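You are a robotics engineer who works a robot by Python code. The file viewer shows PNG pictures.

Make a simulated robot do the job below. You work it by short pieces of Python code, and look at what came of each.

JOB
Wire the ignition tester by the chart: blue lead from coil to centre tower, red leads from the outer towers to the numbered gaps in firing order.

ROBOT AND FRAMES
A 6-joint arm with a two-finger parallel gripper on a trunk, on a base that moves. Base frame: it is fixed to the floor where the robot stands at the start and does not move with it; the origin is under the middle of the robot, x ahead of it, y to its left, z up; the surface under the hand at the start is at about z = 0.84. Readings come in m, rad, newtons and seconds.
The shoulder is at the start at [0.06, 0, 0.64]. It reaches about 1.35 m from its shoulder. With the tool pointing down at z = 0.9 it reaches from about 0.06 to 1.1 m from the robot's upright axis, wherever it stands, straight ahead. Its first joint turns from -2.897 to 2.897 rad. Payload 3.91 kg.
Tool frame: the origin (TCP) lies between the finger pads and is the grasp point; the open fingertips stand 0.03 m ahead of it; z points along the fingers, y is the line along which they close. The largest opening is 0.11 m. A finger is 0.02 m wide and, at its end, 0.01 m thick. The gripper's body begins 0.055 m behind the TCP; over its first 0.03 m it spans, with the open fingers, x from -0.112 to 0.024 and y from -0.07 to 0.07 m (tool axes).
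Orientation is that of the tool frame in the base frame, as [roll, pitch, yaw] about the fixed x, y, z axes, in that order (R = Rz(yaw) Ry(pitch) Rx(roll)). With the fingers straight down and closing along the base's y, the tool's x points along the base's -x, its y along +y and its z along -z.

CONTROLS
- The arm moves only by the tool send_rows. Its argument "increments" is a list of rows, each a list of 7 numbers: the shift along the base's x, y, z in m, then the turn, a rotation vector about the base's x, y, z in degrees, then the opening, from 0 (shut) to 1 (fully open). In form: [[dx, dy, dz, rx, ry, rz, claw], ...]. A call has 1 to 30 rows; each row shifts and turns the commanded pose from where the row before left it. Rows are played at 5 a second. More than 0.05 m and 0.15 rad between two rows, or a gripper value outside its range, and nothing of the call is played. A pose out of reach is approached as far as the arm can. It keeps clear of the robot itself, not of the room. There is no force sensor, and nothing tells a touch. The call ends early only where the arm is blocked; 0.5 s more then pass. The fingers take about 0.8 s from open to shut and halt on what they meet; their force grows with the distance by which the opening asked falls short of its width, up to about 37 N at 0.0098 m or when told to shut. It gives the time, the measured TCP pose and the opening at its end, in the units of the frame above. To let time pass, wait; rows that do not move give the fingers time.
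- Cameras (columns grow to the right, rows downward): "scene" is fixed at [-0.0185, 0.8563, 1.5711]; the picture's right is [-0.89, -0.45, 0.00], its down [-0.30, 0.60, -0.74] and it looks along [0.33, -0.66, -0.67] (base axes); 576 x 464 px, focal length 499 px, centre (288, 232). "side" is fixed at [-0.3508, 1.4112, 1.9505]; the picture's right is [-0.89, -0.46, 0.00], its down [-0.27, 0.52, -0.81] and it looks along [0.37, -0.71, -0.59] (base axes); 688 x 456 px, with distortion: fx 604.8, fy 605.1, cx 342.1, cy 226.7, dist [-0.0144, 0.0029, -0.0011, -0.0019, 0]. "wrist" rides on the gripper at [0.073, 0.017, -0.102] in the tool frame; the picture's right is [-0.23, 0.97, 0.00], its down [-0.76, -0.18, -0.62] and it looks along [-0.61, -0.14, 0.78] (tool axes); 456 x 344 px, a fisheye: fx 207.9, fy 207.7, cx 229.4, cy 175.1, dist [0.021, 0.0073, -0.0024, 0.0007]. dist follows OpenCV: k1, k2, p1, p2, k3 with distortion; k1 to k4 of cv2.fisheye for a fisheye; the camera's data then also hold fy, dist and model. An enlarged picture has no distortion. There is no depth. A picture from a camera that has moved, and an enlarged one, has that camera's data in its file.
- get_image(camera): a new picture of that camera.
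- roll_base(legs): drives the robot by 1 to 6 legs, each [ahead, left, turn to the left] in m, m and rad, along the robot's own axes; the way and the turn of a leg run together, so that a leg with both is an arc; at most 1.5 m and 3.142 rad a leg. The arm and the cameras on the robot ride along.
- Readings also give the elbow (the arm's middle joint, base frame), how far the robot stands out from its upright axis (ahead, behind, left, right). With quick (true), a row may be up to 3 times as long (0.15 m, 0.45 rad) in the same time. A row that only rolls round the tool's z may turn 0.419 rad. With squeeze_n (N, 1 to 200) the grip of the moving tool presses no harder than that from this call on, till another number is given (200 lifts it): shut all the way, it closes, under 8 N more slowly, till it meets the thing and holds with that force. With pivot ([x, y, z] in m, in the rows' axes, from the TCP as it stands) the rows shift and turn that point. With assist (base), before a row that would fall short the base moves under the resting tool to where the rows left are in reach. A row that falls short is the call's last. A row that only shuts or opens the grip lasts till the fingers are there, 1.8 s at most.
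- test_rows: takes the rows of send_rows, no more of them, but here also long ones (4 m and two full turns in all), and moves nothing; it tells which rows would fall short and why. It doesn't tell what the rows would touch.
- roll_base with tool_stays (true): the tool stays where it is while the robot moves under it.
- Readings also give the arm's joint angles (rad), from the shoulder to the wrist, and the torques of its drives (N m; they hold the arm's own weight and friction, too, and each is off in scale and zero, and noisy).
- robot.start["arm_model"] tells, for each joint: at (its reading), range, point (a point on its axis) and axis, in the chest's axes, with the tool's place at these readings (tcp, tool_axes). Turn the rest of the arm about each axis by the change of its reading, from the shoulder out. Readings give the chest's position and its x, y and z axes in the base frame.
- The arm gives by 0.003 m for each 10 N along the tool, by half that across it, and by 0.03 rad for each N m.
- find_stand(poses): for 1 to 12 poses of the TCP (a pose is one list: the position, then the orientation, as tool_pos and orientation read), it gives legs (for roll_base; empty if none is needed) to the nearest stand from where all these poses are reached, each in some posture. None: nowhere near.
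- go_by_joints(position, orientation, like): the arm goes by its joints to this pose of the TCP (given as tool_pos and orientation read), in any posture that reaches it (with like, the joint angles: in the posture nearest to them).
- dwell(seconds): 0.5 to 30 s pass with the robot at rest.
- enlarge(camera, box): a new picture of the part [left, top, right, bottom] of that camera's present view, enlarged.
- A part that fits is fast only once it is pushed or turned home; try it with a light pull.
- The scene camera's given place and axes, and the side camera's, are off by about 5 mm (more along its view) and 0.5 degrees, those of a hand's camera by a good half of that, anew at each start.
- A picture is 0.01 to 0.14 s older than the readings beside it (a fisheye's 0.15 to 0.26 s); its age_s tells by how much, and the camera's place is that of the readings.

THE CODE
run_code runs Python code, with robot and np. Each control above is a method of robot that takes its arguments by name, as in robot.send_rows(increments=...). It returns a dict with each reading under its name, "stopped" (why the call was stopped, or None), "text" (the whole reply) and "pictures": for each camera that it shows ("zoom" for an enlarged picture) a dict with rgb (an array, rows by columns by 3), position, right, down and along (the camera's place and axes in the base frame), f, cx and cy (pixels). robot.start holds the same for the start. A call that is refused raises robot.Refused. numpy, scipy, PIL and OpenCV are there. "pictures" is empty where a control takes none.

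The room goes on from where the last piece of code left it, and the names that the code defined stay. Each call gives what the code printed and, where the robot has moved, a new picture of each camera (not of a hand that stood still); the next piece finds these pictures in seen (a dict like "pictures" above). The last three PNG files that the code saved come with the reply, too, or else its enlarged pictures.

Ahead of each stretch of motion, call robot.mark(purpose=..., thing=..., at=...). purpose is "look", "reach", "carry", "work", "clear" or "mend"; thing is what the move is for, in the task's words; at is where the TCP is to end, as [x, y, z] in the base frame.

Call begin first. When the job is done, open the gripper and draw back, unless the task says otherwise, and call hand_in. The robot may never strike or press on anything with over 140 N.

Request:
begin()

```text
The code runs in /workdir/runs/start0.
t: 0.0
tool_pos: [0.5497, 0.36, 1.2284]
orientation: [-3.14, -0.002, -3.14]
finger_gap: 0.11
joint angles: [-0.635, 0.084, 0.0, 1.183, 0.0, 1.874, 0.635]
joint torques: [-2.06, -19.99, 2.24, -25.05, -0.27, 0.27, -0.16]
elbow: [0.1362, 0.0569, 1.2278]
robot x, y, heading: [0.001, -0.0024, 0.004]
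stands out: [0.666, 0.305, 0.43, 0.305]
chest position: [0.0624, 0.0012, 0.6386]
chest axes: [[1.0, 0.0, -0.0028], [0.0, 1.0, -0.0014], [0.0028, 0.0014, 1.0]]
at 0 s; pictures: scene, wrist, side
```

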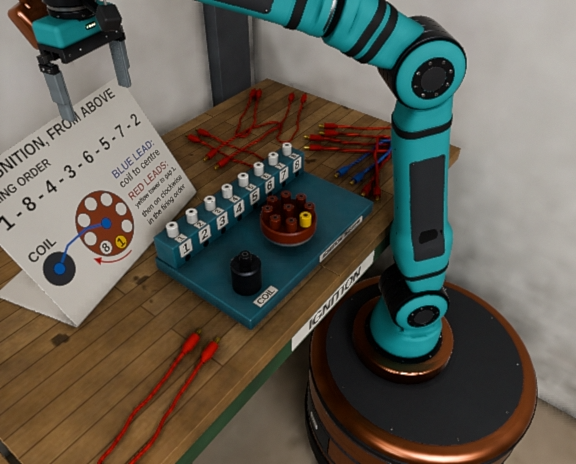

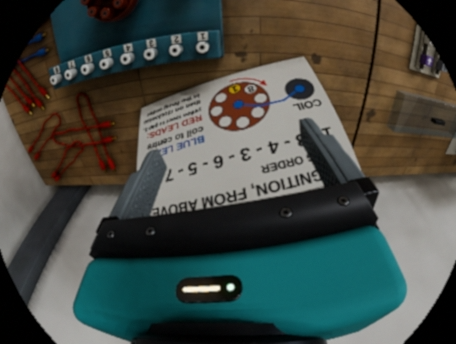

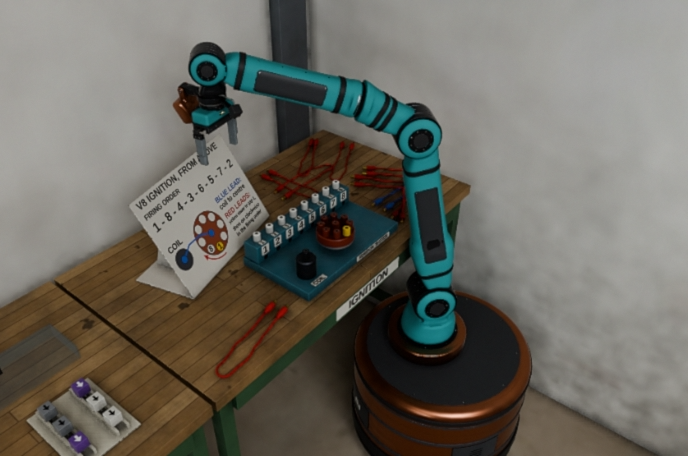

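```python
from PIL import Image
print(robot.start.keys())
print(robot.start['arm_model'])
for k,v in robot.start['pictures'].items():
    print(k,{a:b for a,b in v.items() if a!='rgb'})
r=robot.enlarge(camera='scene',box=[0,70,210,330]); Image.fromarray(r['pictures']['zoom']['rgb']).save('a.png'); print({a:b for a,b in r['pictures']['zoom'].items() if a!='rgb'}, r['pictures']['zoom']['rgb'].shape)
r=robot.enlarge(camera='scene',box=[150,130,380,330]); Image.fromarray(r['pictures']['zoom']['rgb']).save('b.png')
r=robot.enlarge(camera='scene',box=[180,70,410,220]); Image.fromarray(r['pictures']['zoom']['rgb']).save('c.png')
```

```text
dict_keys(['stopped', 'text', 't', 'tool_pos', 'orientation', 'finger_gap', 'joint angles', 'joint torques', 'elbow', 'robot x, y, heading', 'stands out', 'chest position', 'chest axes', 'pictures', 'arm_model'])
{'at': [-0.63547, 0.08308, 0.0, 1.18298, -0.00087, 1.87379, 0.6353], 'range': [[-2.86234, 2.86234], [-1.46608, 2.05949], [0.0, 0.0], [0.03491, 2.56563], [-2.86234, 2.86234], [-2.00713, 2.00713], [-3.00197, 3.00197]], 'point': [[-0.0014, -0.0007, -0.1493], [-0.0018, -0.0009, 0.0007], [0.0095, 0.0076, 0.178], [0.0732, 0.0548, 0.5879], [0.1961, 0.1456, 0.685], [0.4815, 0.3561, 0.7978], [0.4818, 0.3562, 0.7278]], 'axis': [[0.0028, 0.0014, -1.0], [-0.5935, 0.8048, -0.0006], [0.0, 0.0, 0.0], [-0.5935, 0.8048, -0.0006], [0.7668, 0.5658, 0.3031], [-0.5933, 0.805, -0.0014], [0.0047, 0.0018, -1.0]], 'slides': [False, False, False, False, False, False, False], 'tcp': [0.4824, 0.3565, 0.5928], 'tool_axes': [[-1.0, 0.0001, -0.0047], [0.0001, 1.0, 0.0018], [0.0047, 0.0018, -1.0]]}
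scene {'position': array([-0.0185,  0.8563,  1.5711]), 'right': array([-0.8937, -0.4486,  0.    ]), 'down': array([-0.302 ,  0.6018, -0.7393]), 'along': array([ 0.3316, -0.6608, -0.6733]), 'f': 499.0, 'cx': 288.0, 'cy': 232.0, 'age_s': 0.063}
wrist {'position': array([0.476 , 0.3771, 1.3302]), 'right': array([ 2.271e-01,  9.738e-01, -8.000e-04]), 'down': array([ 0.7632, -0.1775,  0.6213]), 'along': array([ 0.6049, -0.1417, -0.7836]), 'f': 207.9, 'cx': 229.4, 'cy': 175.1, 'fy': 207.7, 'dist': array([ 0.021 ,  0.0073, -0.0024,  0.0007]), 'model': 'fisheye', 'age_s': 0.192}
side {'position': array([-0.3508,  1.4112,  1.9505]), 'right': array([-0.8863, -0.4632,  0.    ]), 'down': array([-0.274 ,  0.5242, -0.8063]), 'along': array([ 0.3735, -0.7146, -0.5915]), 'f': 604.8, 'cx': 342.1, 'cy': 226.7, 'fy': 605.1, 'dist': array([-0.0144,  0.0029, -0.0011, -0.0019,  0.    ]), 'model': 'radial', 'age_s': 0.096}
{'position': array([-0.0185,  0.8563,  1.5711]), 'right': array([-0.8937, -0.4486,  0.    ]), 'down': array([-0.302 ,  0.6018, -0.7393]), 'along': array([ 0.3316, -0.6608, -0.6733]), 'f': 890.5, 'cx': 514.0, 'cy': 289.1, 'age_s': 0.063} (464, 576, 3)
at 0 s; pictures: a.png, b.png, c.png
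```

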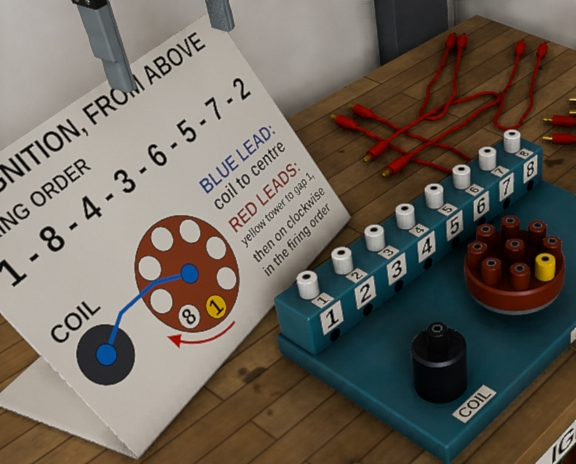

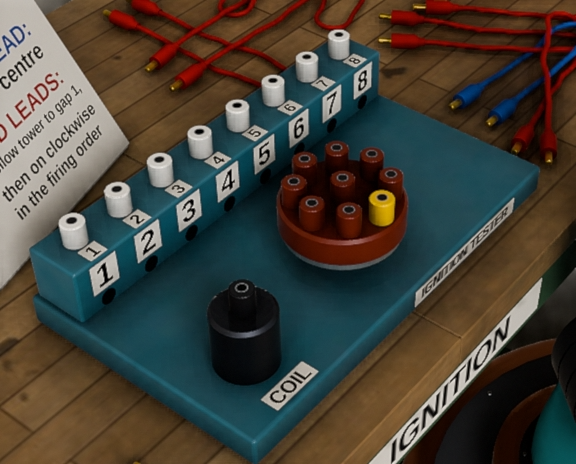

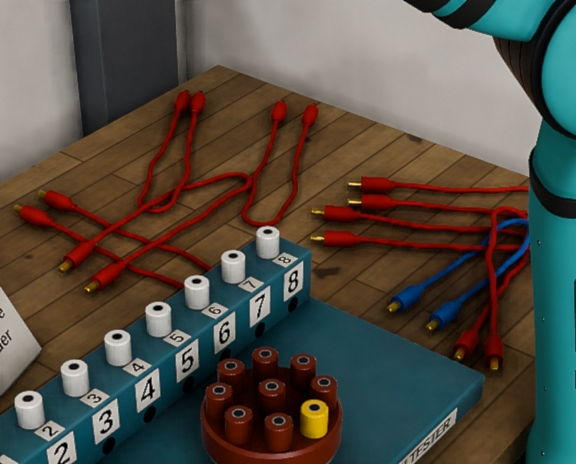

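```python
def Z(cam,box,name=None):
    r=robot.enlarge(camera=cam,box=box); p=r['pictures']['zoom']
    if name: Image.fromarray(p['rgb']).save(name)
    return p
zA=Z('scene',[180,80,320,190],'a.png')
zB=Z('scene',[295,110,415,210],'b.png')
zC=Z('side',[200,280,320,390],'c.png')
```

```text
at 0 s; pictures: a.png, b.png, c.png
```

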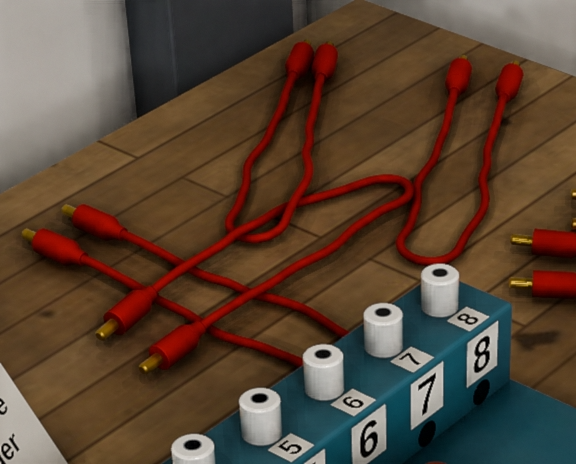

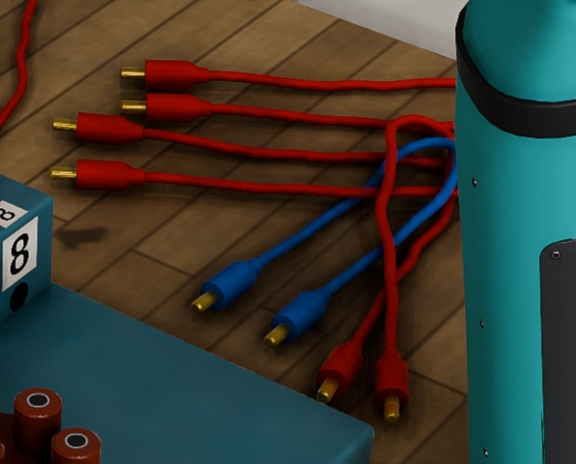

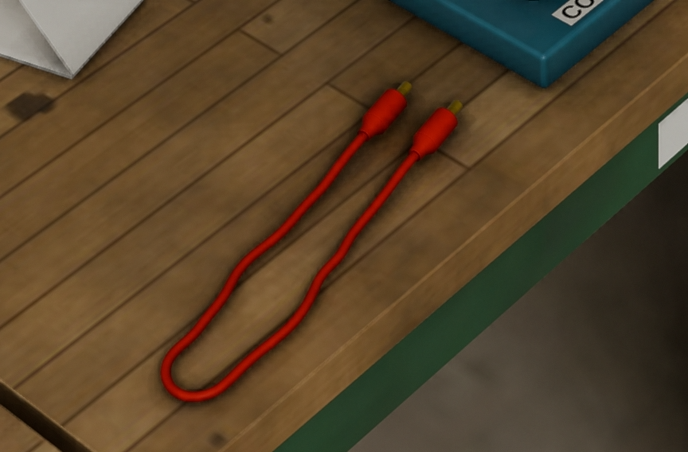

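```python
zD=Z('side',[250,125,420,250],'a.png')
zE=Z('wrist',[0,0,130,200],'b.png')
zF=Z('wrist',[30,0,240,110],'c.png')
```

```text
at 0 s; pictures: a.png, b.png, c.png
```

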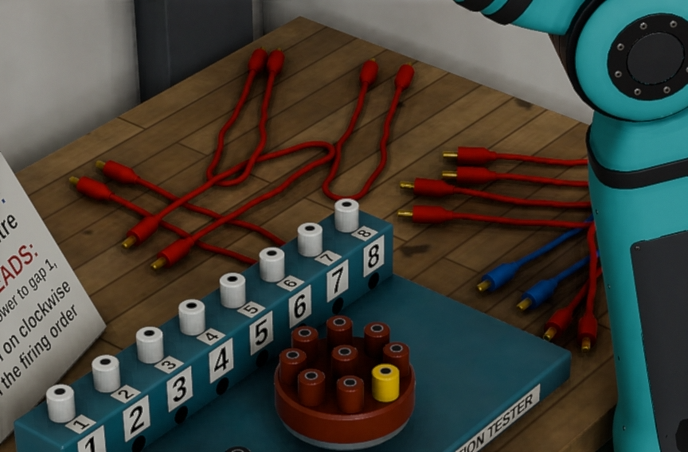

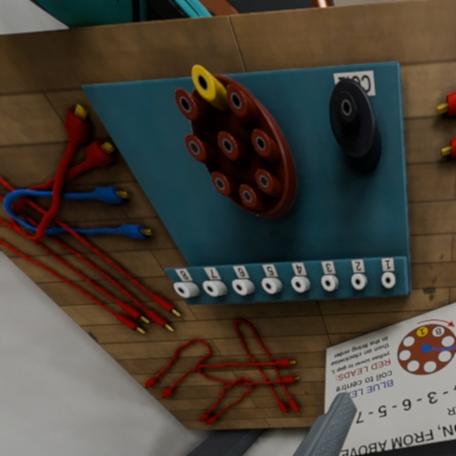

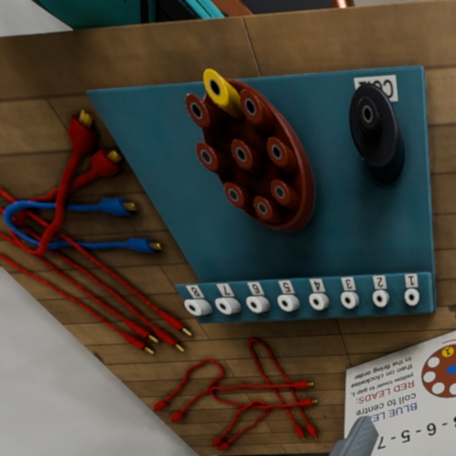

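```python
import cv2
from scipy.spatial.transform import Rotation as Rot
from scipy.optimize import least_squares
np.set_printoptions(precision=4,suppress=True,linewidth=160)
def camR(p): return np.array([p['right'],p['down'],p['along']],float)
def ray(p,u,v):
    fy=p.get('fy',p['f'])
    K=np.array([[p['f'],0,p['cx']],[0,fy,p['cy']],[0,0,1]])
    pt=np.array([[[u,v]]],float)
    if p.get('model')=='fisheye': x,y=cv2.fisheye.undistortPoints(pt,K,np.array(p['dist'],float))[0,0]
    elif p.get('model')=='radial': x,y=cv2.undistortPoints(pt,K,np.array(p['dist'],float))[0,0]
    else: x,y=(u-p['cx'])/p['f'],(v-p['cy'])/fy
    d=camR(p).T@np.array([x,y,1.]); return np.array(p['position'],float),d/np.linalg.norm(d)
def proj(p,P):
    P=np.atleast_2d(P).astype(float); c=(P-p['position'])@camR(p).T
    fy=p.get('fy',p['f'])
    if p.get('model')=='fisheye':
        r=np.hypot(c[:,0],c[:,1])+1e-12; th=np.arctan2(r,c[:,2]); k=p['dist']
        td=th*(1+k[0]*th**2+k[1]*th**4+k[2]*th**6+k[3]*th**8); x=c[:,0]/r*td; y=c[:,1]/r*td
    else:
        x=c[:,0]/c[:,2]; y=c[:,1]/c[:,2]
        if p.get('model')=='radial':
            k1,k2,p1,p2,k3=p['dist']; r2=x*x+y*y; s=1+k1*r2+k2*r2**2+k3*r2**3
            x,y=x*s+2*p1*x*y+p2*(r2+2*x*x), y*s+p1*(r2+2*y*y)+2*p2*x*y
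    return np.stack([x*p['f']+p['cx'],y*fy+p['cy']],1)
def onz(p,u,v,z):
    o,d=ray(p,u,v); return o+d*(z-o[2])/d[2]
def tri(obs):
    A=np.zeros((3,3));b=np.zeros(3);rs=[]
    for p,u,v in obs:
        o,d=ray(p,u,v); M=np.eye(3)-np.outer(d,d); A+=M;b+=M@o;rs.append((o,M))
    X=np.linalg.solve(A,b); return X,[np.linalg.norm(M@(X-o)) for o,M in rs]
def info(p): return {a:b for a,b in p.items() if a!='rgb'}
def save(p,name,scale=1):
    im=p['rgb'] if isinstance(p,dict) else p
    if scale!=1: im=cv2.resize(im,None,fx=scale,fy=scale,interpolation=cv2.INTER_CUBIC)
    Image.fromarray(im).save(name)
print(info(zE)); print(info(zF))
s_cap=Z('scene',[240,175,336,252]); save(s_cap,'a.png',1.5)
s_gap1=Z('scene',[150,175,246,252]); save(s_gap1,'b.png',1.5)
s_gap2=Z('scene',[215,130,311,207]); save(s_gap2,'c.png',1.5)
```

```text
{'position': array([0.476 , 0.3771, 1.3302]), 'right': array([ 0.2271,  0.9738, -0.0008]), 'down': array([ 0.7632, -0.1775,  0.6213]), 'along': array([ 0.6049, -0.1417, -0.7836]), 'f': 194.5, 'cx': 417.0, 'cy': 417.0, 'age_s': 0.192}
{'position': array([0.476 , 0.3771, 1.3302]), 'right': array([ 0.2271,  0.9738, -0.0008]), 'down': array([ 0.7632, -0.1775,  0.6213]), 'along': array([ 0.6049, -0.1417, -0.7836]), 'f': 206.3, 'cx': 442.2, 'cy': 442.2, 'age_s': 0.192}
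at 0 s; pictures: a.png, b.png, c.png
```

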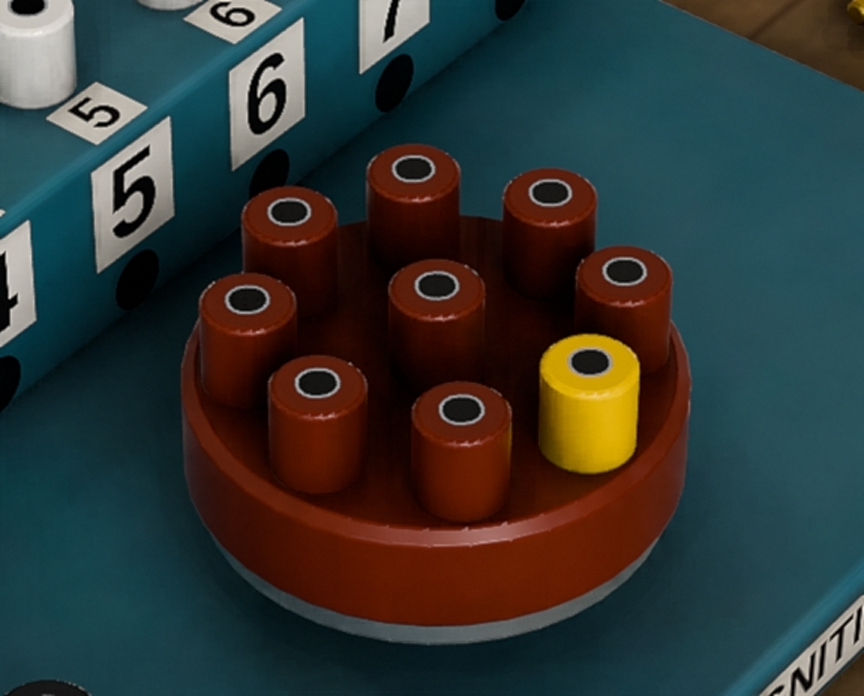

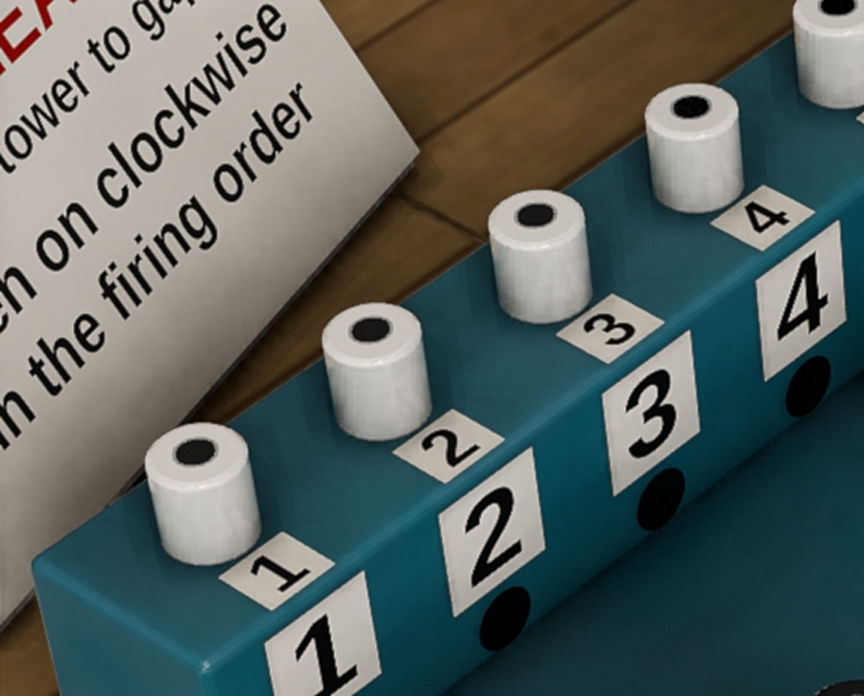

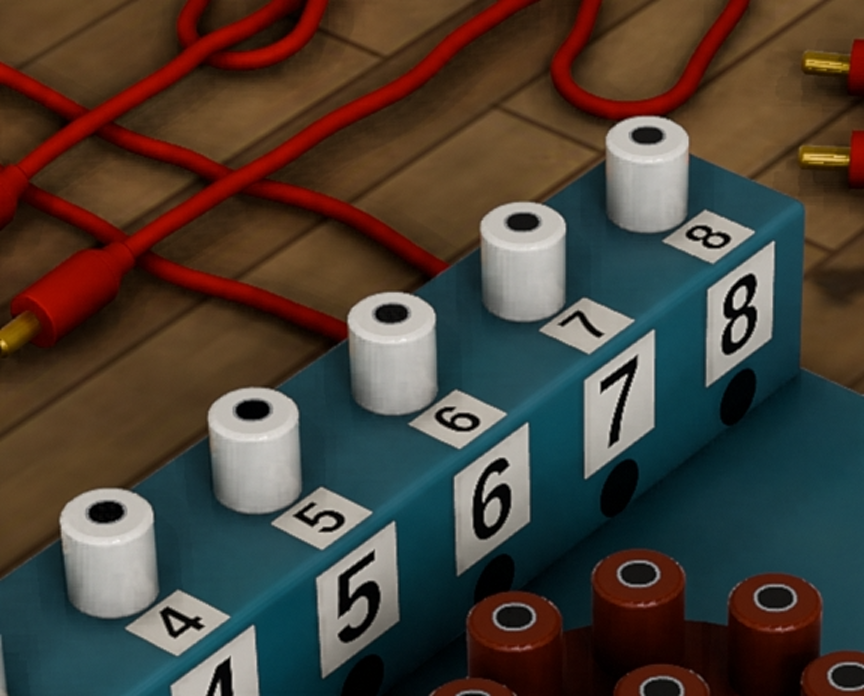

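```python
w_gap=Z('wrist',[45,30,135,95]); save(w_gap,'a.png',2); print(info(w_gap))
w_gap2=Z('wrist',[130,20,220,80]); save(w_gap2,'b.png',2); print(info(w_gap2))
w_cap=Z('wrist',[75,0,145,30]); save(w_cap,'c.png',2); print(info(w_cap))
```

```text
{'position': array([0.476 , 0.3771, 1.3302]), 'right': array([ 0.2271,  0.9738, -0.0008]), 'down': array([ 0.7632, -0.1775,  0.6213]), 'along': array([ 0.6049, -0.1417, -0.7836]), 'f': 453.3, 'cx': 687.6, 'cy': 597.2, 'age_s': 0.192}
{'position': array([0.476 , 0.3771, 1.3302]), 'right': array([ 0.2271,  0.9738, -0.0008]), 'down': array([ 0.7632, -0.1775,  0.6213]), 'along': array([ 0.6049, -0.1417, -0.7836]), 'f': 771.6, 'cx': 492.9, 'cy': 802.0, 'age_s': 0.192}
{'position': array([0.476 , 0.3771, 1.3302]), 'right': array([ 0.2271,  0.9738, -0.0008]), 'down': array([ 0.7632, -0.1775,  0.6213]), 'along': array([ 0.6049, -0.1417, -0.7836]), 'f': 609.0, 'cx': 767.8, 'cy': 932.4, 'age_s': 0.192}
at 0 s; pictures: a.png, b.png, c.png
```

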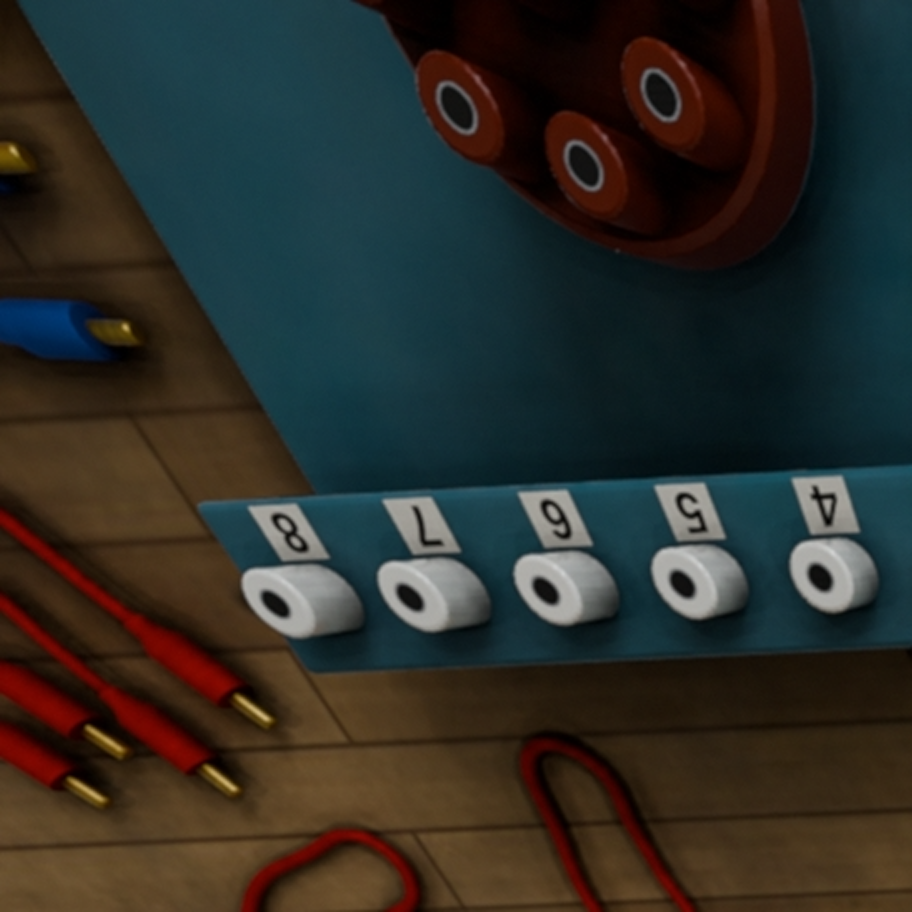

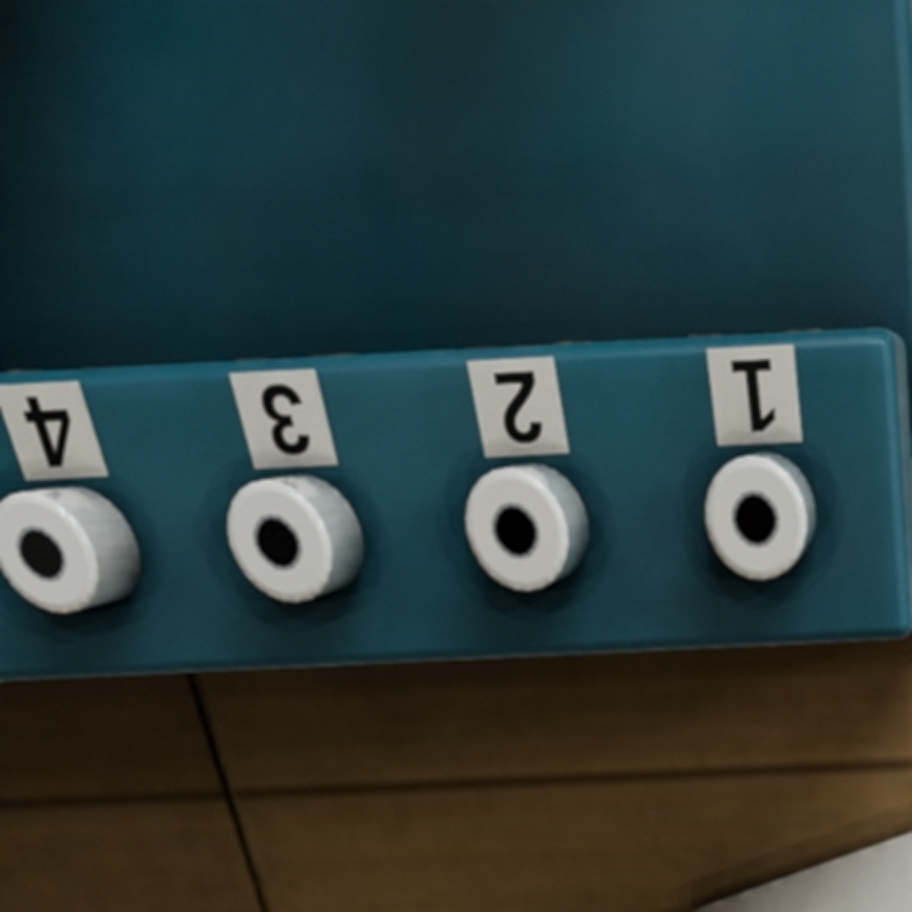

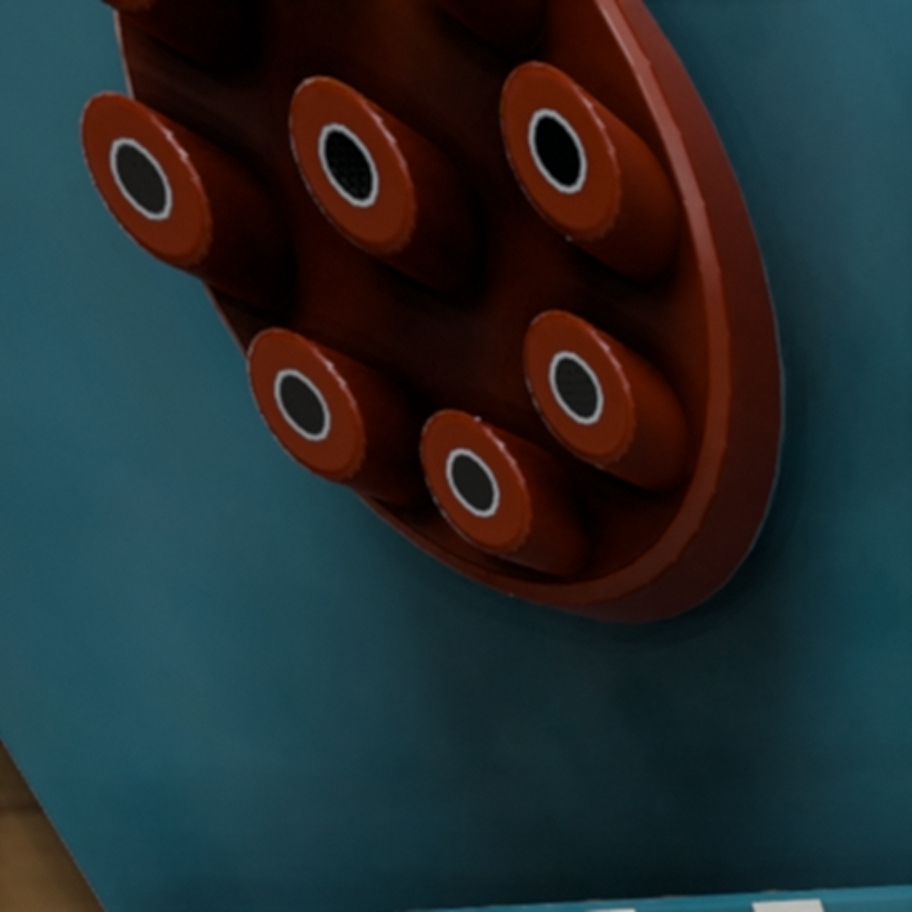

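```python
def S(p,u,v,s): return (p,(u+.5)/s-.5,(v+.5)/s-.5)
obs0={
'C':[S(s_cap,436,285,1.5),S(w_cap,348,165,2)],
'T3':[S(s_cap,317,383,1.5),S(w_cap,557,150,2)],
'T4':[S(s_cap,247,298,1.5),S(w_cap,576,387,2)],
'T5':[S(s_cap,289,211,1.5),S(w_cap,472,483,2)],
'T6':[S(s_cap,413,168,1.5),S(w_cap,302,404,2)],
'T7':[S(s_cap,549,191,1.5),S(w_cap,141,179,2)],
'G1':[S(s_gap1,195,452,1.5),S(w_gap2,755,518,2)],
'G2':[S(s_gap1,370,329,1.5),S(w_gap2,515,530,2)],
'G3':[S(s_gap1,534,215,1.5),S(w_gap2,278,542,2)],
'G4':[S(s_gap1,691,106,1.5),S(w_gap2,41,553,2)],
'G5':[S(s_gap2,253,409,1.5),S(w_gap,683,584,2)],
'G6':[S(s_gap2,391,313,1.5),S(w_gap,545,591,2)],
'G7':[S(s_gap2,522,221,1.5),S(w_gap,410,597,2)],
'G8':[S(s_gap2,647,134,1.5),S(w_gap,276,604,2)],
}
for k,o in obs0.items():
    X,e=tri(o); print(k,X,np.array(e))
print('pin',tri([S(s_gap2,800,157,1.5),S(w_gap,272,722,2)]))
print('pin',tri([S(s_gap2,803,62,1.5),S(w_gap,238,792,2)]))
def topdown(p,z,xr,yr,res=0.001):
    xs=np.arange(xr[1],xr[0],-res); ys=np.arange(yr[1],yr[0],-res)
    X,Y=np.meshgrid(xs,ys,indexing='ij'); P=np.stack([X.ravel(),Y.ravel(),np.full(X.size,z)],1)
    uv=proj(p,P).reshape(X.shape+(2,)).astype(np.float32)
    im=cv2.remap(p['rgb'],uv[...,0],uv[...,1],cv2.INTER_CUBIC)
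    return im
def grid(im,xr,yr,res,step=0.05):
    im=im.copy()
    for x in np.arange(np.ceil(xr[0]/step)*step,xr[1],step):
        r=int(round((xr[1]-x)/res)); cv2.line(im,(0,r),(8,r),(255,255,0),1); cv2.putText(im,'%.2f'%x,(10,r+4),0,0.4,(255,255,0),1)
        for y in np.arange(np.ceil(yr[0]/step)*step,yr[1],step):
            c=int(round((yr[1]-y)/res)); cv2.circle(im,(c,r),1,(255,255,0),-1)
    for y in np.arange(np.ceil(yr[0]/step)*step,yr[1],step):
        c=int(round((yr[1]-y)/res)); cv2.putText(im,'%.2f'%y,(c-16,12),0,0.35,(255,255,0),1)
    return im
xr=(0.15,0.95);yr=(-0.55,0.75)
save(grid(topdown(robot.start['pictures']['side'],0.845,xr,yr),xr,yr,0.001),'a.png')
save(grid(topdown(zF,0.845,xr,yr),xr,yr,0.001),'b.png')
save(grid(topdown(robot.start['pictures']['scene'],0.845,xr,yr),xr,yr,0.001),'c.png')
```

```text
C [0.3191 0.1829 0.9518] [0.0007 0.0007]
T3 [0.3269 0.2229 0.9519] [0.0003 0.0003]
T4 [0.3529 0.2063 0.9531] [0.0006 0.0006]
T5 [0.359  0.1758 0.9529] [0.0008 0.0008]
T6 [0.3417 0.1498 0.9526] [0.0011 0.0011]
T7 [0.3113 0.143  0.9519] [0.0012 0.0012]
G1 [0.4877 0.3283 0.953 ] [0.002 0.002]
G2 [0.478  0.2804 0.9539] [0.0012 0.0012]
G3 [0.4686 0.2326 0.9541] [0.0004 0.0004]
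G4 [0.4589 0.1843 0.9541] [0.0004 0.0004]
G5 [0.4495 0.1358 0.9536] [0.0011 0.0011]
G6 [0.4402 0.0867 0.9528] [0.0014 0.0014]
G7 [0.4307 0.0382 0.9524] [0.002 0.002]
G8 [ 0.4214 -0.0115  0.9513] [0.0025 0.0025]
pin (array([ 0.4453, -0.1577,  0.8538]), [np.float64(0.0023322616971111873), np.float64(0.002332261697111196)])
pin (array([ 0.4667, -0.2052,  0.8535]), [np.float64(0.0024863460296379865), np.float64(0.0024863460296379405)])
at 0 s; pictures: a.png, b.png, c.png
```

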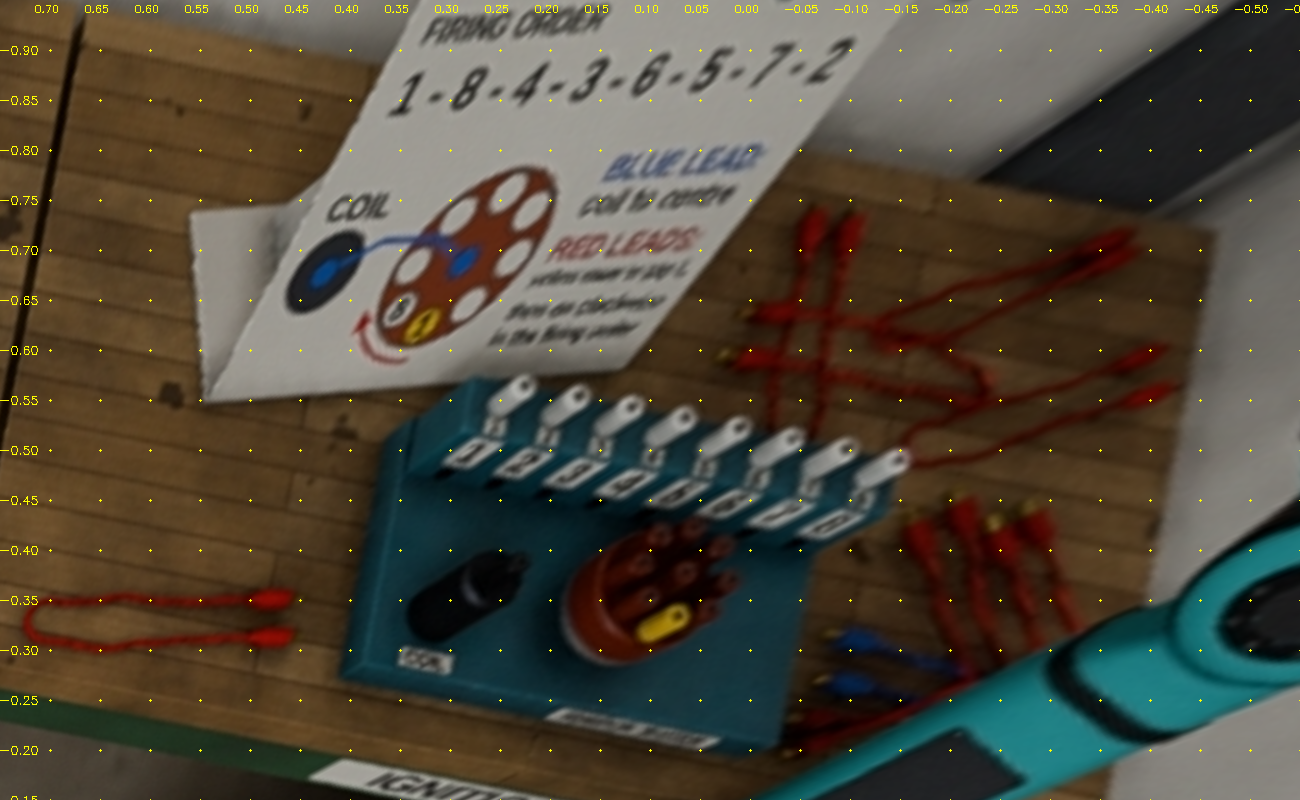

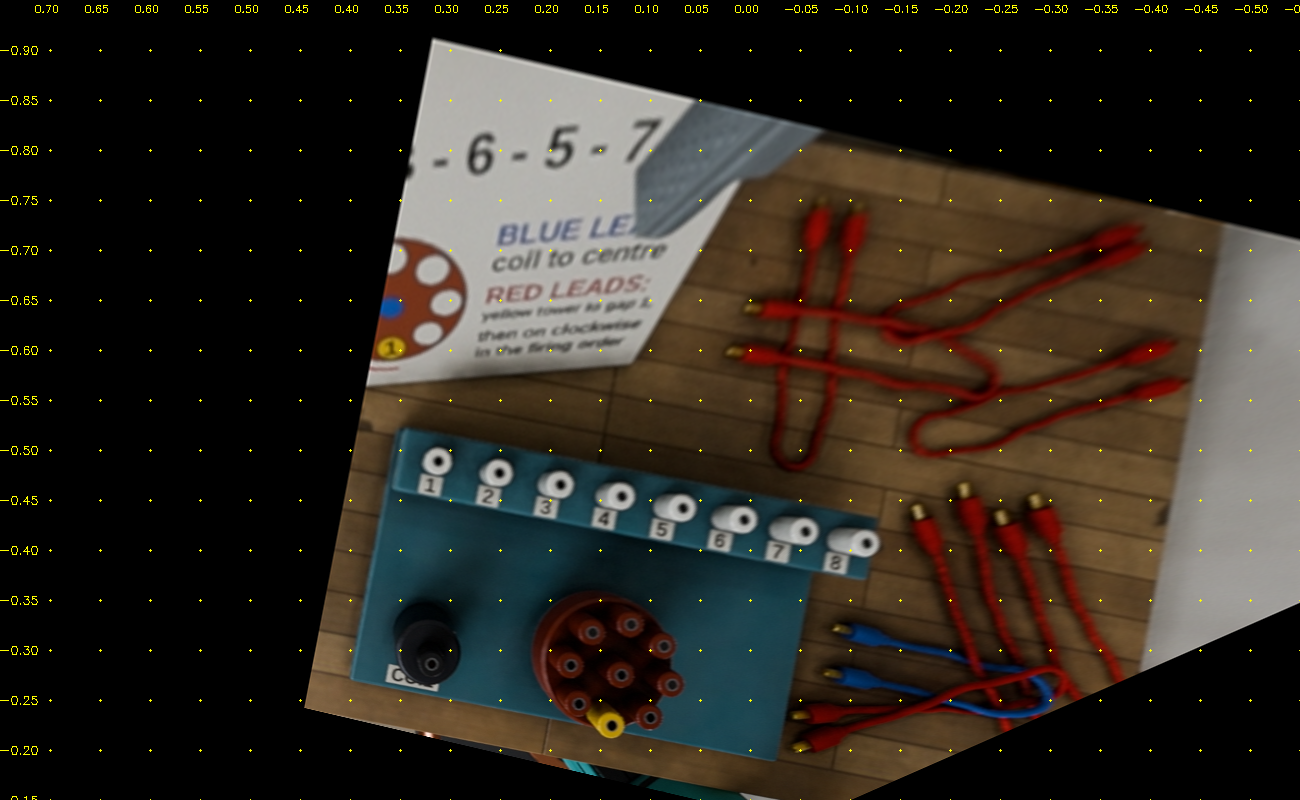

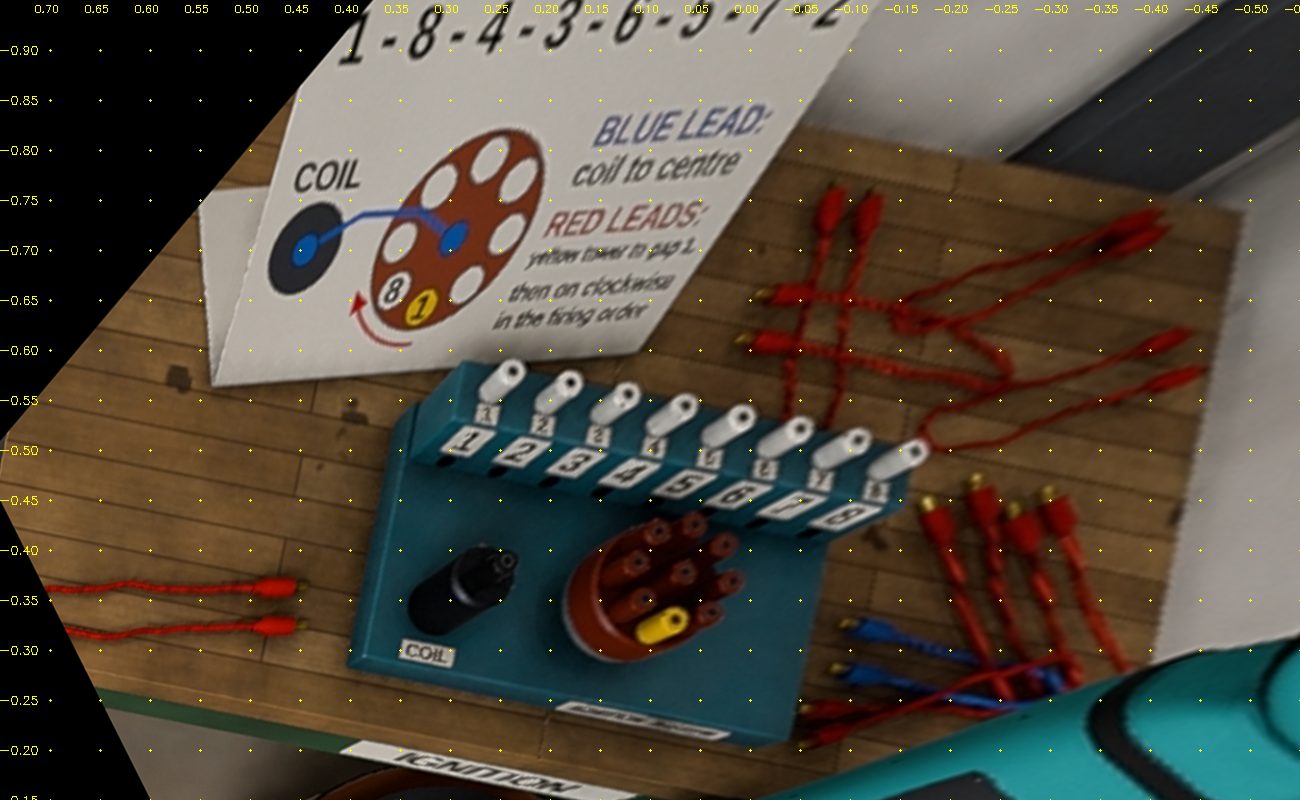

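```python
h1=Z('side',[140,35,290,175]); save(h1,'a.png',1.5)
h2=Z('scene',[0,0,160,130]); save(h2,'b.png',1.5)
h3=Z('side',[350,160,520,380]); save(h3,'c.png',1.5)
```

```text
at 0 s; pictures: a.png, b.png, c.png
```

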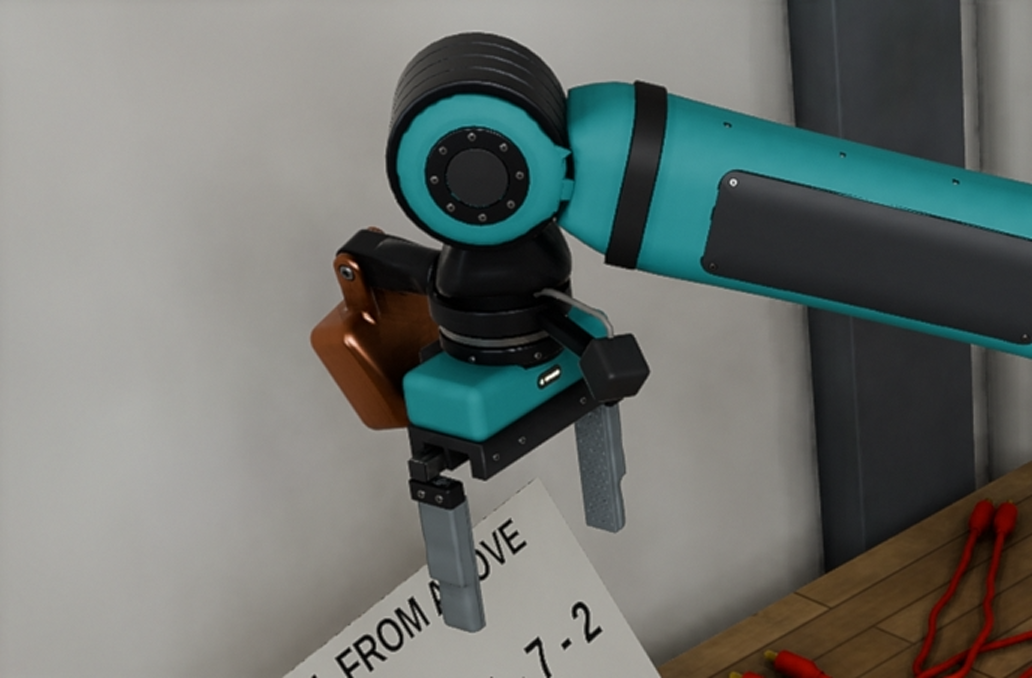

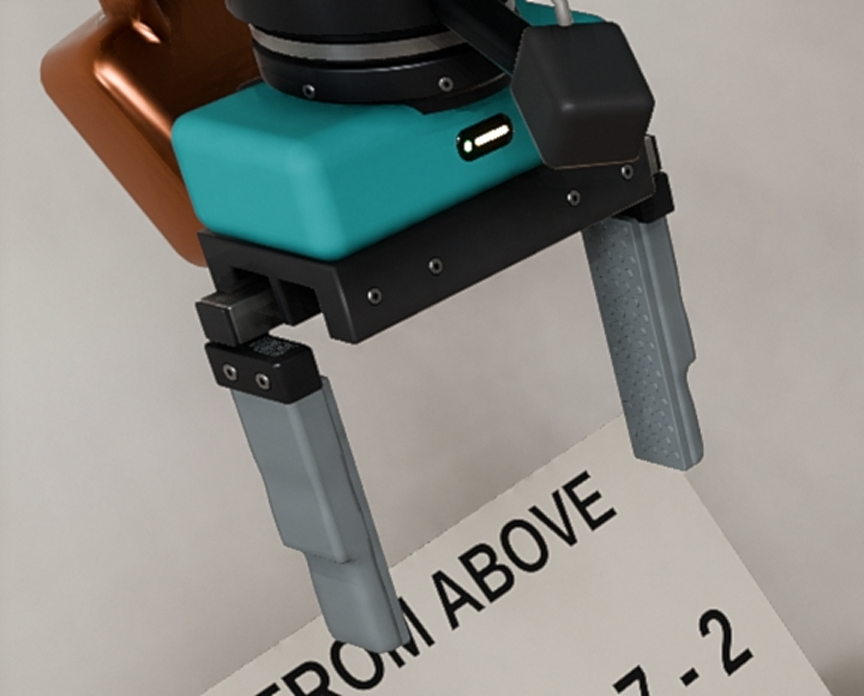

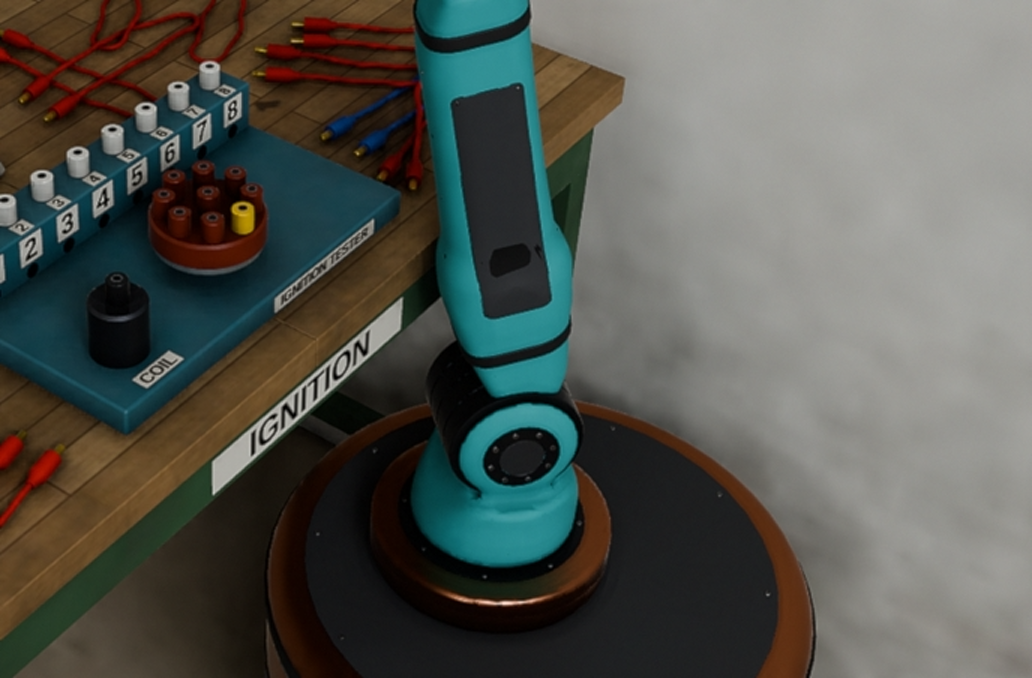

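```python
def Rof(o): return Rot.from_euler('xyz',o).as_matrix()
P0=np.array(robot.start['tool_pos']);R0=Rof(robot.start['orientation'])
def totool(X,P=P0,R=R0): return R.T@(np.array(X)-P)
def onplane(p,u,v,n,X0):
    o,d=ray(p,u,v); return o+d*np.dot(np.array(X0)-o,n)/np.dot(d,n)
# finger tip outer corner check
for nm,(u,v) in dict(tipL_a=(333,640),tipL_b=(385,653),stepa=(285,545),stepb=(348,563),rootA=(232,392),rootB=(292,405),blk1=(207,345),blk2=(285,370)).items():
    print(nm,totool(onplane(*S(h2,u,v,1.5),R0[:,1],P0+R0[:,1]*0.066)))
for w in (0.03,0.045,0.06):
  print(w)
  for nm,(p,u,v) in dict(low=(h1,375,428),out=(h1,311,338),hinge=(h1,347,270),low2=(h2,195,263),out2=(h2,42,72)).items():
    print('  ',nm,totool(onplane(*S(p,u,v,1.5),R0[:,1],P0+R0[:,1]*w)))
for nm,(p,u,v) in dict(c1=(h2,513,85),c2=(h2,545,165),c3=(h2,640,160),c4=(h2,655,105),c5=(h2,620,28),c6=(h2,522,28)).items():
    print('  ',nm,totool(onplane(*S(p,u,v,1.5),R0[:,1],P0+R0[:,1]*0.017)))
for nm,(u,v) in dict(a=(330,262),b=(358,342),c=(200,235),d=(172,125),e=(325,150)).items():
    print(nm,totool(onplane(*S(h2,u,v,1.5),R0[:,1],P0+R0[:,1]*0.07)))
# table edge
for u,v in [(0,607),(200,445),(420,250),(624,78)]:
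    print('edge',onz(*S(h3,u,v,1.5),0.84))
sc0=robot.start['pictures']['scene']
print(onz(sc0,460,148,0.84),onz(sc0,268,79,0.84))
print(onz(zF,0,38,0.84),onz(zF,243,15,0.84),onz(zF,400,3,0.84))
```

```text
tipL_a [-0.0151  0.066   0.0245]
tipL_b [0.0041 0.066  0.0236]
stepa [-0.0211  0.066  -0.0023]
stepb [ 0.0013  0.066  -0.0023]
rootA [-0.0209  0.066  -0.0449]
rootB [ 0.0001  0.066  -0.0458]
blk1 [-0.0242  0.066  -0.0567]
blk2 [ 0.0018  0.066  -0.0553]
0.03
   low [-0.0676  0.03   -0.0455]
   out [-0.1001  0.03   -0.0882]
   hinge [-0.0682  0.03   -0.1311]
   low2 [-0.067   0.03   -0.0567]
   out2 [-0.1008  0.03   -0.1009]
0.045
   low [-0.0534  0.045  -0.0555]
   out [-0.0854  0.045  -0.0975]
   hinge [-0.054   0.045  -0.1398]
   low2 [-0.0465  0.045  -0.0659]
   out2 [-0.0793  0.045  -0.1086]
0.06
   low [-0.0392  0.06   -0.0654]
   out [-0.0707  0.06   -0.1068]
   hinge [-0.0398  0.06   -0.1484]
   low2 [-0.0261  0.06   -0.0751]
   out2 [-0.0578  0.06   -0.1164]
   c1 [ 0.0521  0.017  -0.1167]
   c2 [ 0.056   0.017  -0.0984]
   c3 [ 0.0875  0.017  -0.1047]
   c4 [ 0.0961  0.017  -0.1188]
   c5 [ 0.0905  0.017  -0.1352]
   c6 [ 0.0597  0.017  -0.1308]
a [ 0.0353  0.07   -0.0901]
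b [ 0.0364  0.07   -0.0708]
c [-0.0072  0.07   -0.089 ]
d [-0.0038  0.07   -0.1155]
e [ 0.0452  0.07   -0.1177]
edge [0.2634 0.6216 0.84  ]
edge [0.2113 0.3895 0.84  ]
edge [0.1508 0.0486 0.84  ]
edge [ 0.0717 -0.3464  0.84  ]
[ 0.0806 -0.3648  0.84  ] [ 0.7345 -0.498   0.84  ]
[ 0.1383 -0.0842  0.84  ] [0.193  0.2079 0.84  ] [0.2278 0.3857 0.84  ]
at 0 s; pictures: none, as the robot has not moved
```

```python
p1=Z('scene',[160,315,240,380]); save(p1,'a.png',1.5)
p2=Z('scene',[295,112,375,177]); save(p2,'b.png',1.5)
p3=Z('scene',[205,235,290,305]); save(p3,'c.png',1.5)
```

```text
at 0 s; pictures: a.png, b.png, c.png
```

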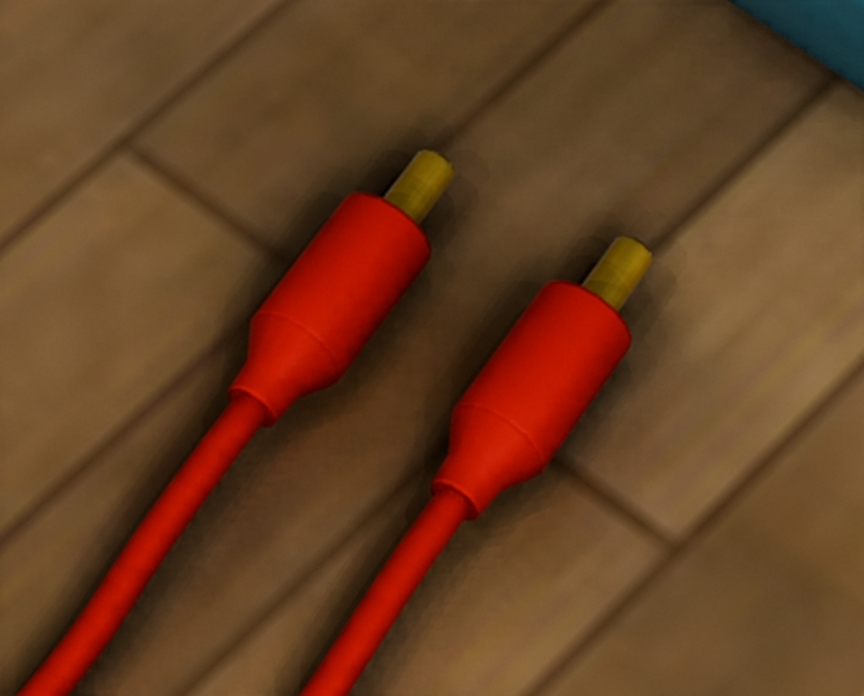

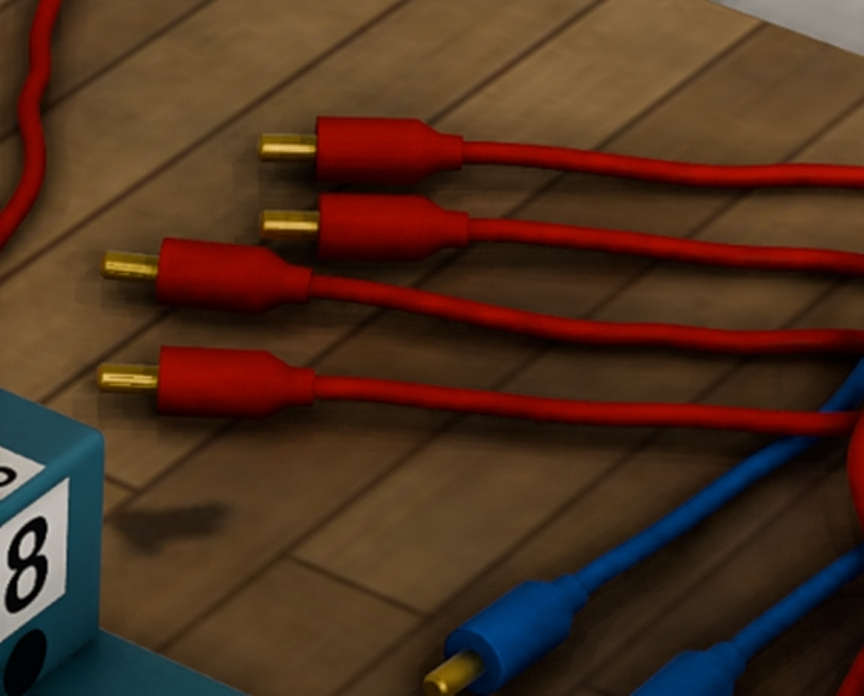

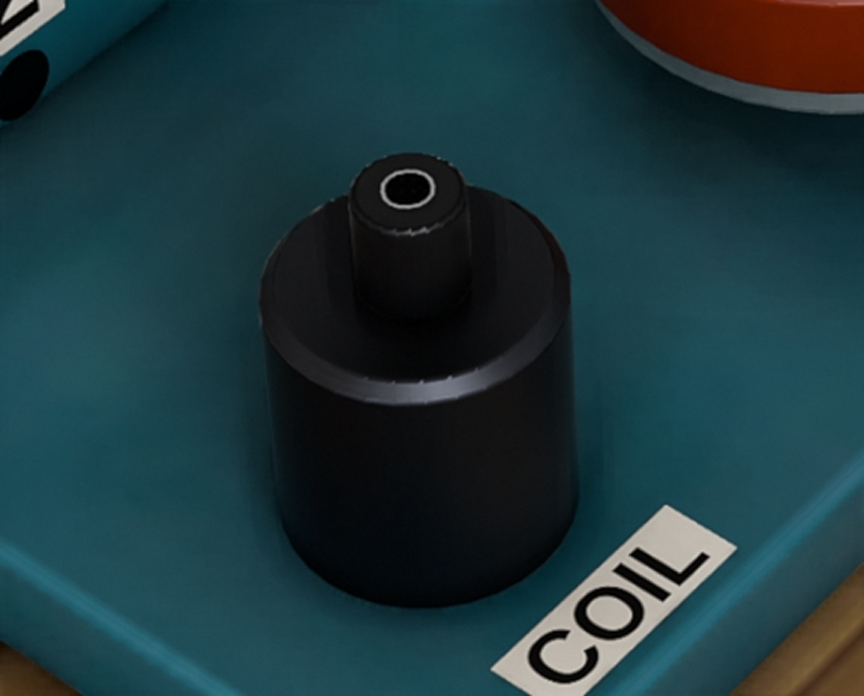

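```python
pts=[onz(*S(p2,u,v,1.5),0.853) for u,v in [(97,377),(159,379),(265,383),(297,386),(314,387)]]
print([np.linalg.norm(b-pts[0]) for b in pts])
dist=np.dot(pts[1]-p2['position'],p2['along']); print('dia',70/1.5/p2['f']*dist,'pin',27/1.5/p2['f']*dist,'cable',23/1.5/p2['f']*dist,'neck',36/1.5/p2['f']*dist)
X=np.array([0.3191,0.1829,0.9518]);dist=np.dot(X-s_cap['position'],s_cap['along']);print('tower',97/1.5/s_cap['f']*dist,'hole',39/1.5/s_cap['f']*dist,'ring',47/1.5/s_cap['f']*dist)
print('coil',tri([S(p3,408,189,1.5),(zF,369,114)]))
c=[onz(zC,u,v,0.843) for u,v in [(362,135),(320,190),(270,243),(243,265),(210,318),(172,355),(167,380),(190,397),(220,385),(260,350),(300,315),(320,280),(360,222),(414,153)]]
print('cable length',sum(np.linalg.norm(a-b) for a,b in zip(c[1:],c[:-1])))
for u,v in [(432,155),(250,405),(632,243),(452,503)]: print(onz(*S(p1,u,v,1.5),0.853))
# chart
sd0=robot.start['pictures']['side'];wr0=robot.start['pictures']['wrist']
print(tri([(sc0,118,83),(sd0,221,134)]), onz(sc0,77,326,0.843), onz(sc0,197,190,0.843), onz(wr0,306,56,0.843), onz(wr0,141,107,0.843))
```

```text
[np.float64(0.0), np.float64(0.015213689438233646), np.float64(0.04119264809493675), np.float64(0.04904356429993091), np.float64(0.05320513295000256)]
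dia 0.01717036081969532 pin 0.006622853459025337 cable 0.005641689983614177 neck 0.008830471278700451
tower 0.02103584851197435 hole 0.008457712288319583 ring 0.010192627629513343
coil (array([0.3285, 0.3333, 0.9513]), [np.float64(2.7784477638381405e-06), np.float64(2.7784477639162475e-06)])
cable length 0.4656415862608603
[0.3594 0.4487 0.853 ]
[0.3578 0.5018 0.853 ]
[0.3206 0.4487 0.853 ]
[0.3193 0.5025 0.853 ]
(array([0.6685, 0.2048, 1.1443]), [np.float64(0.0016642596308482215), np.float64(0.0016642596308481803)]) [0.5663 0.5357 0.843 ] [0.6011 0.1061 0.843 ] [0.553  0.5386 0.843 ] [0.5841 0.1192 0.843 ]
at 0 s; pictures: none, as the robot has not moved
```

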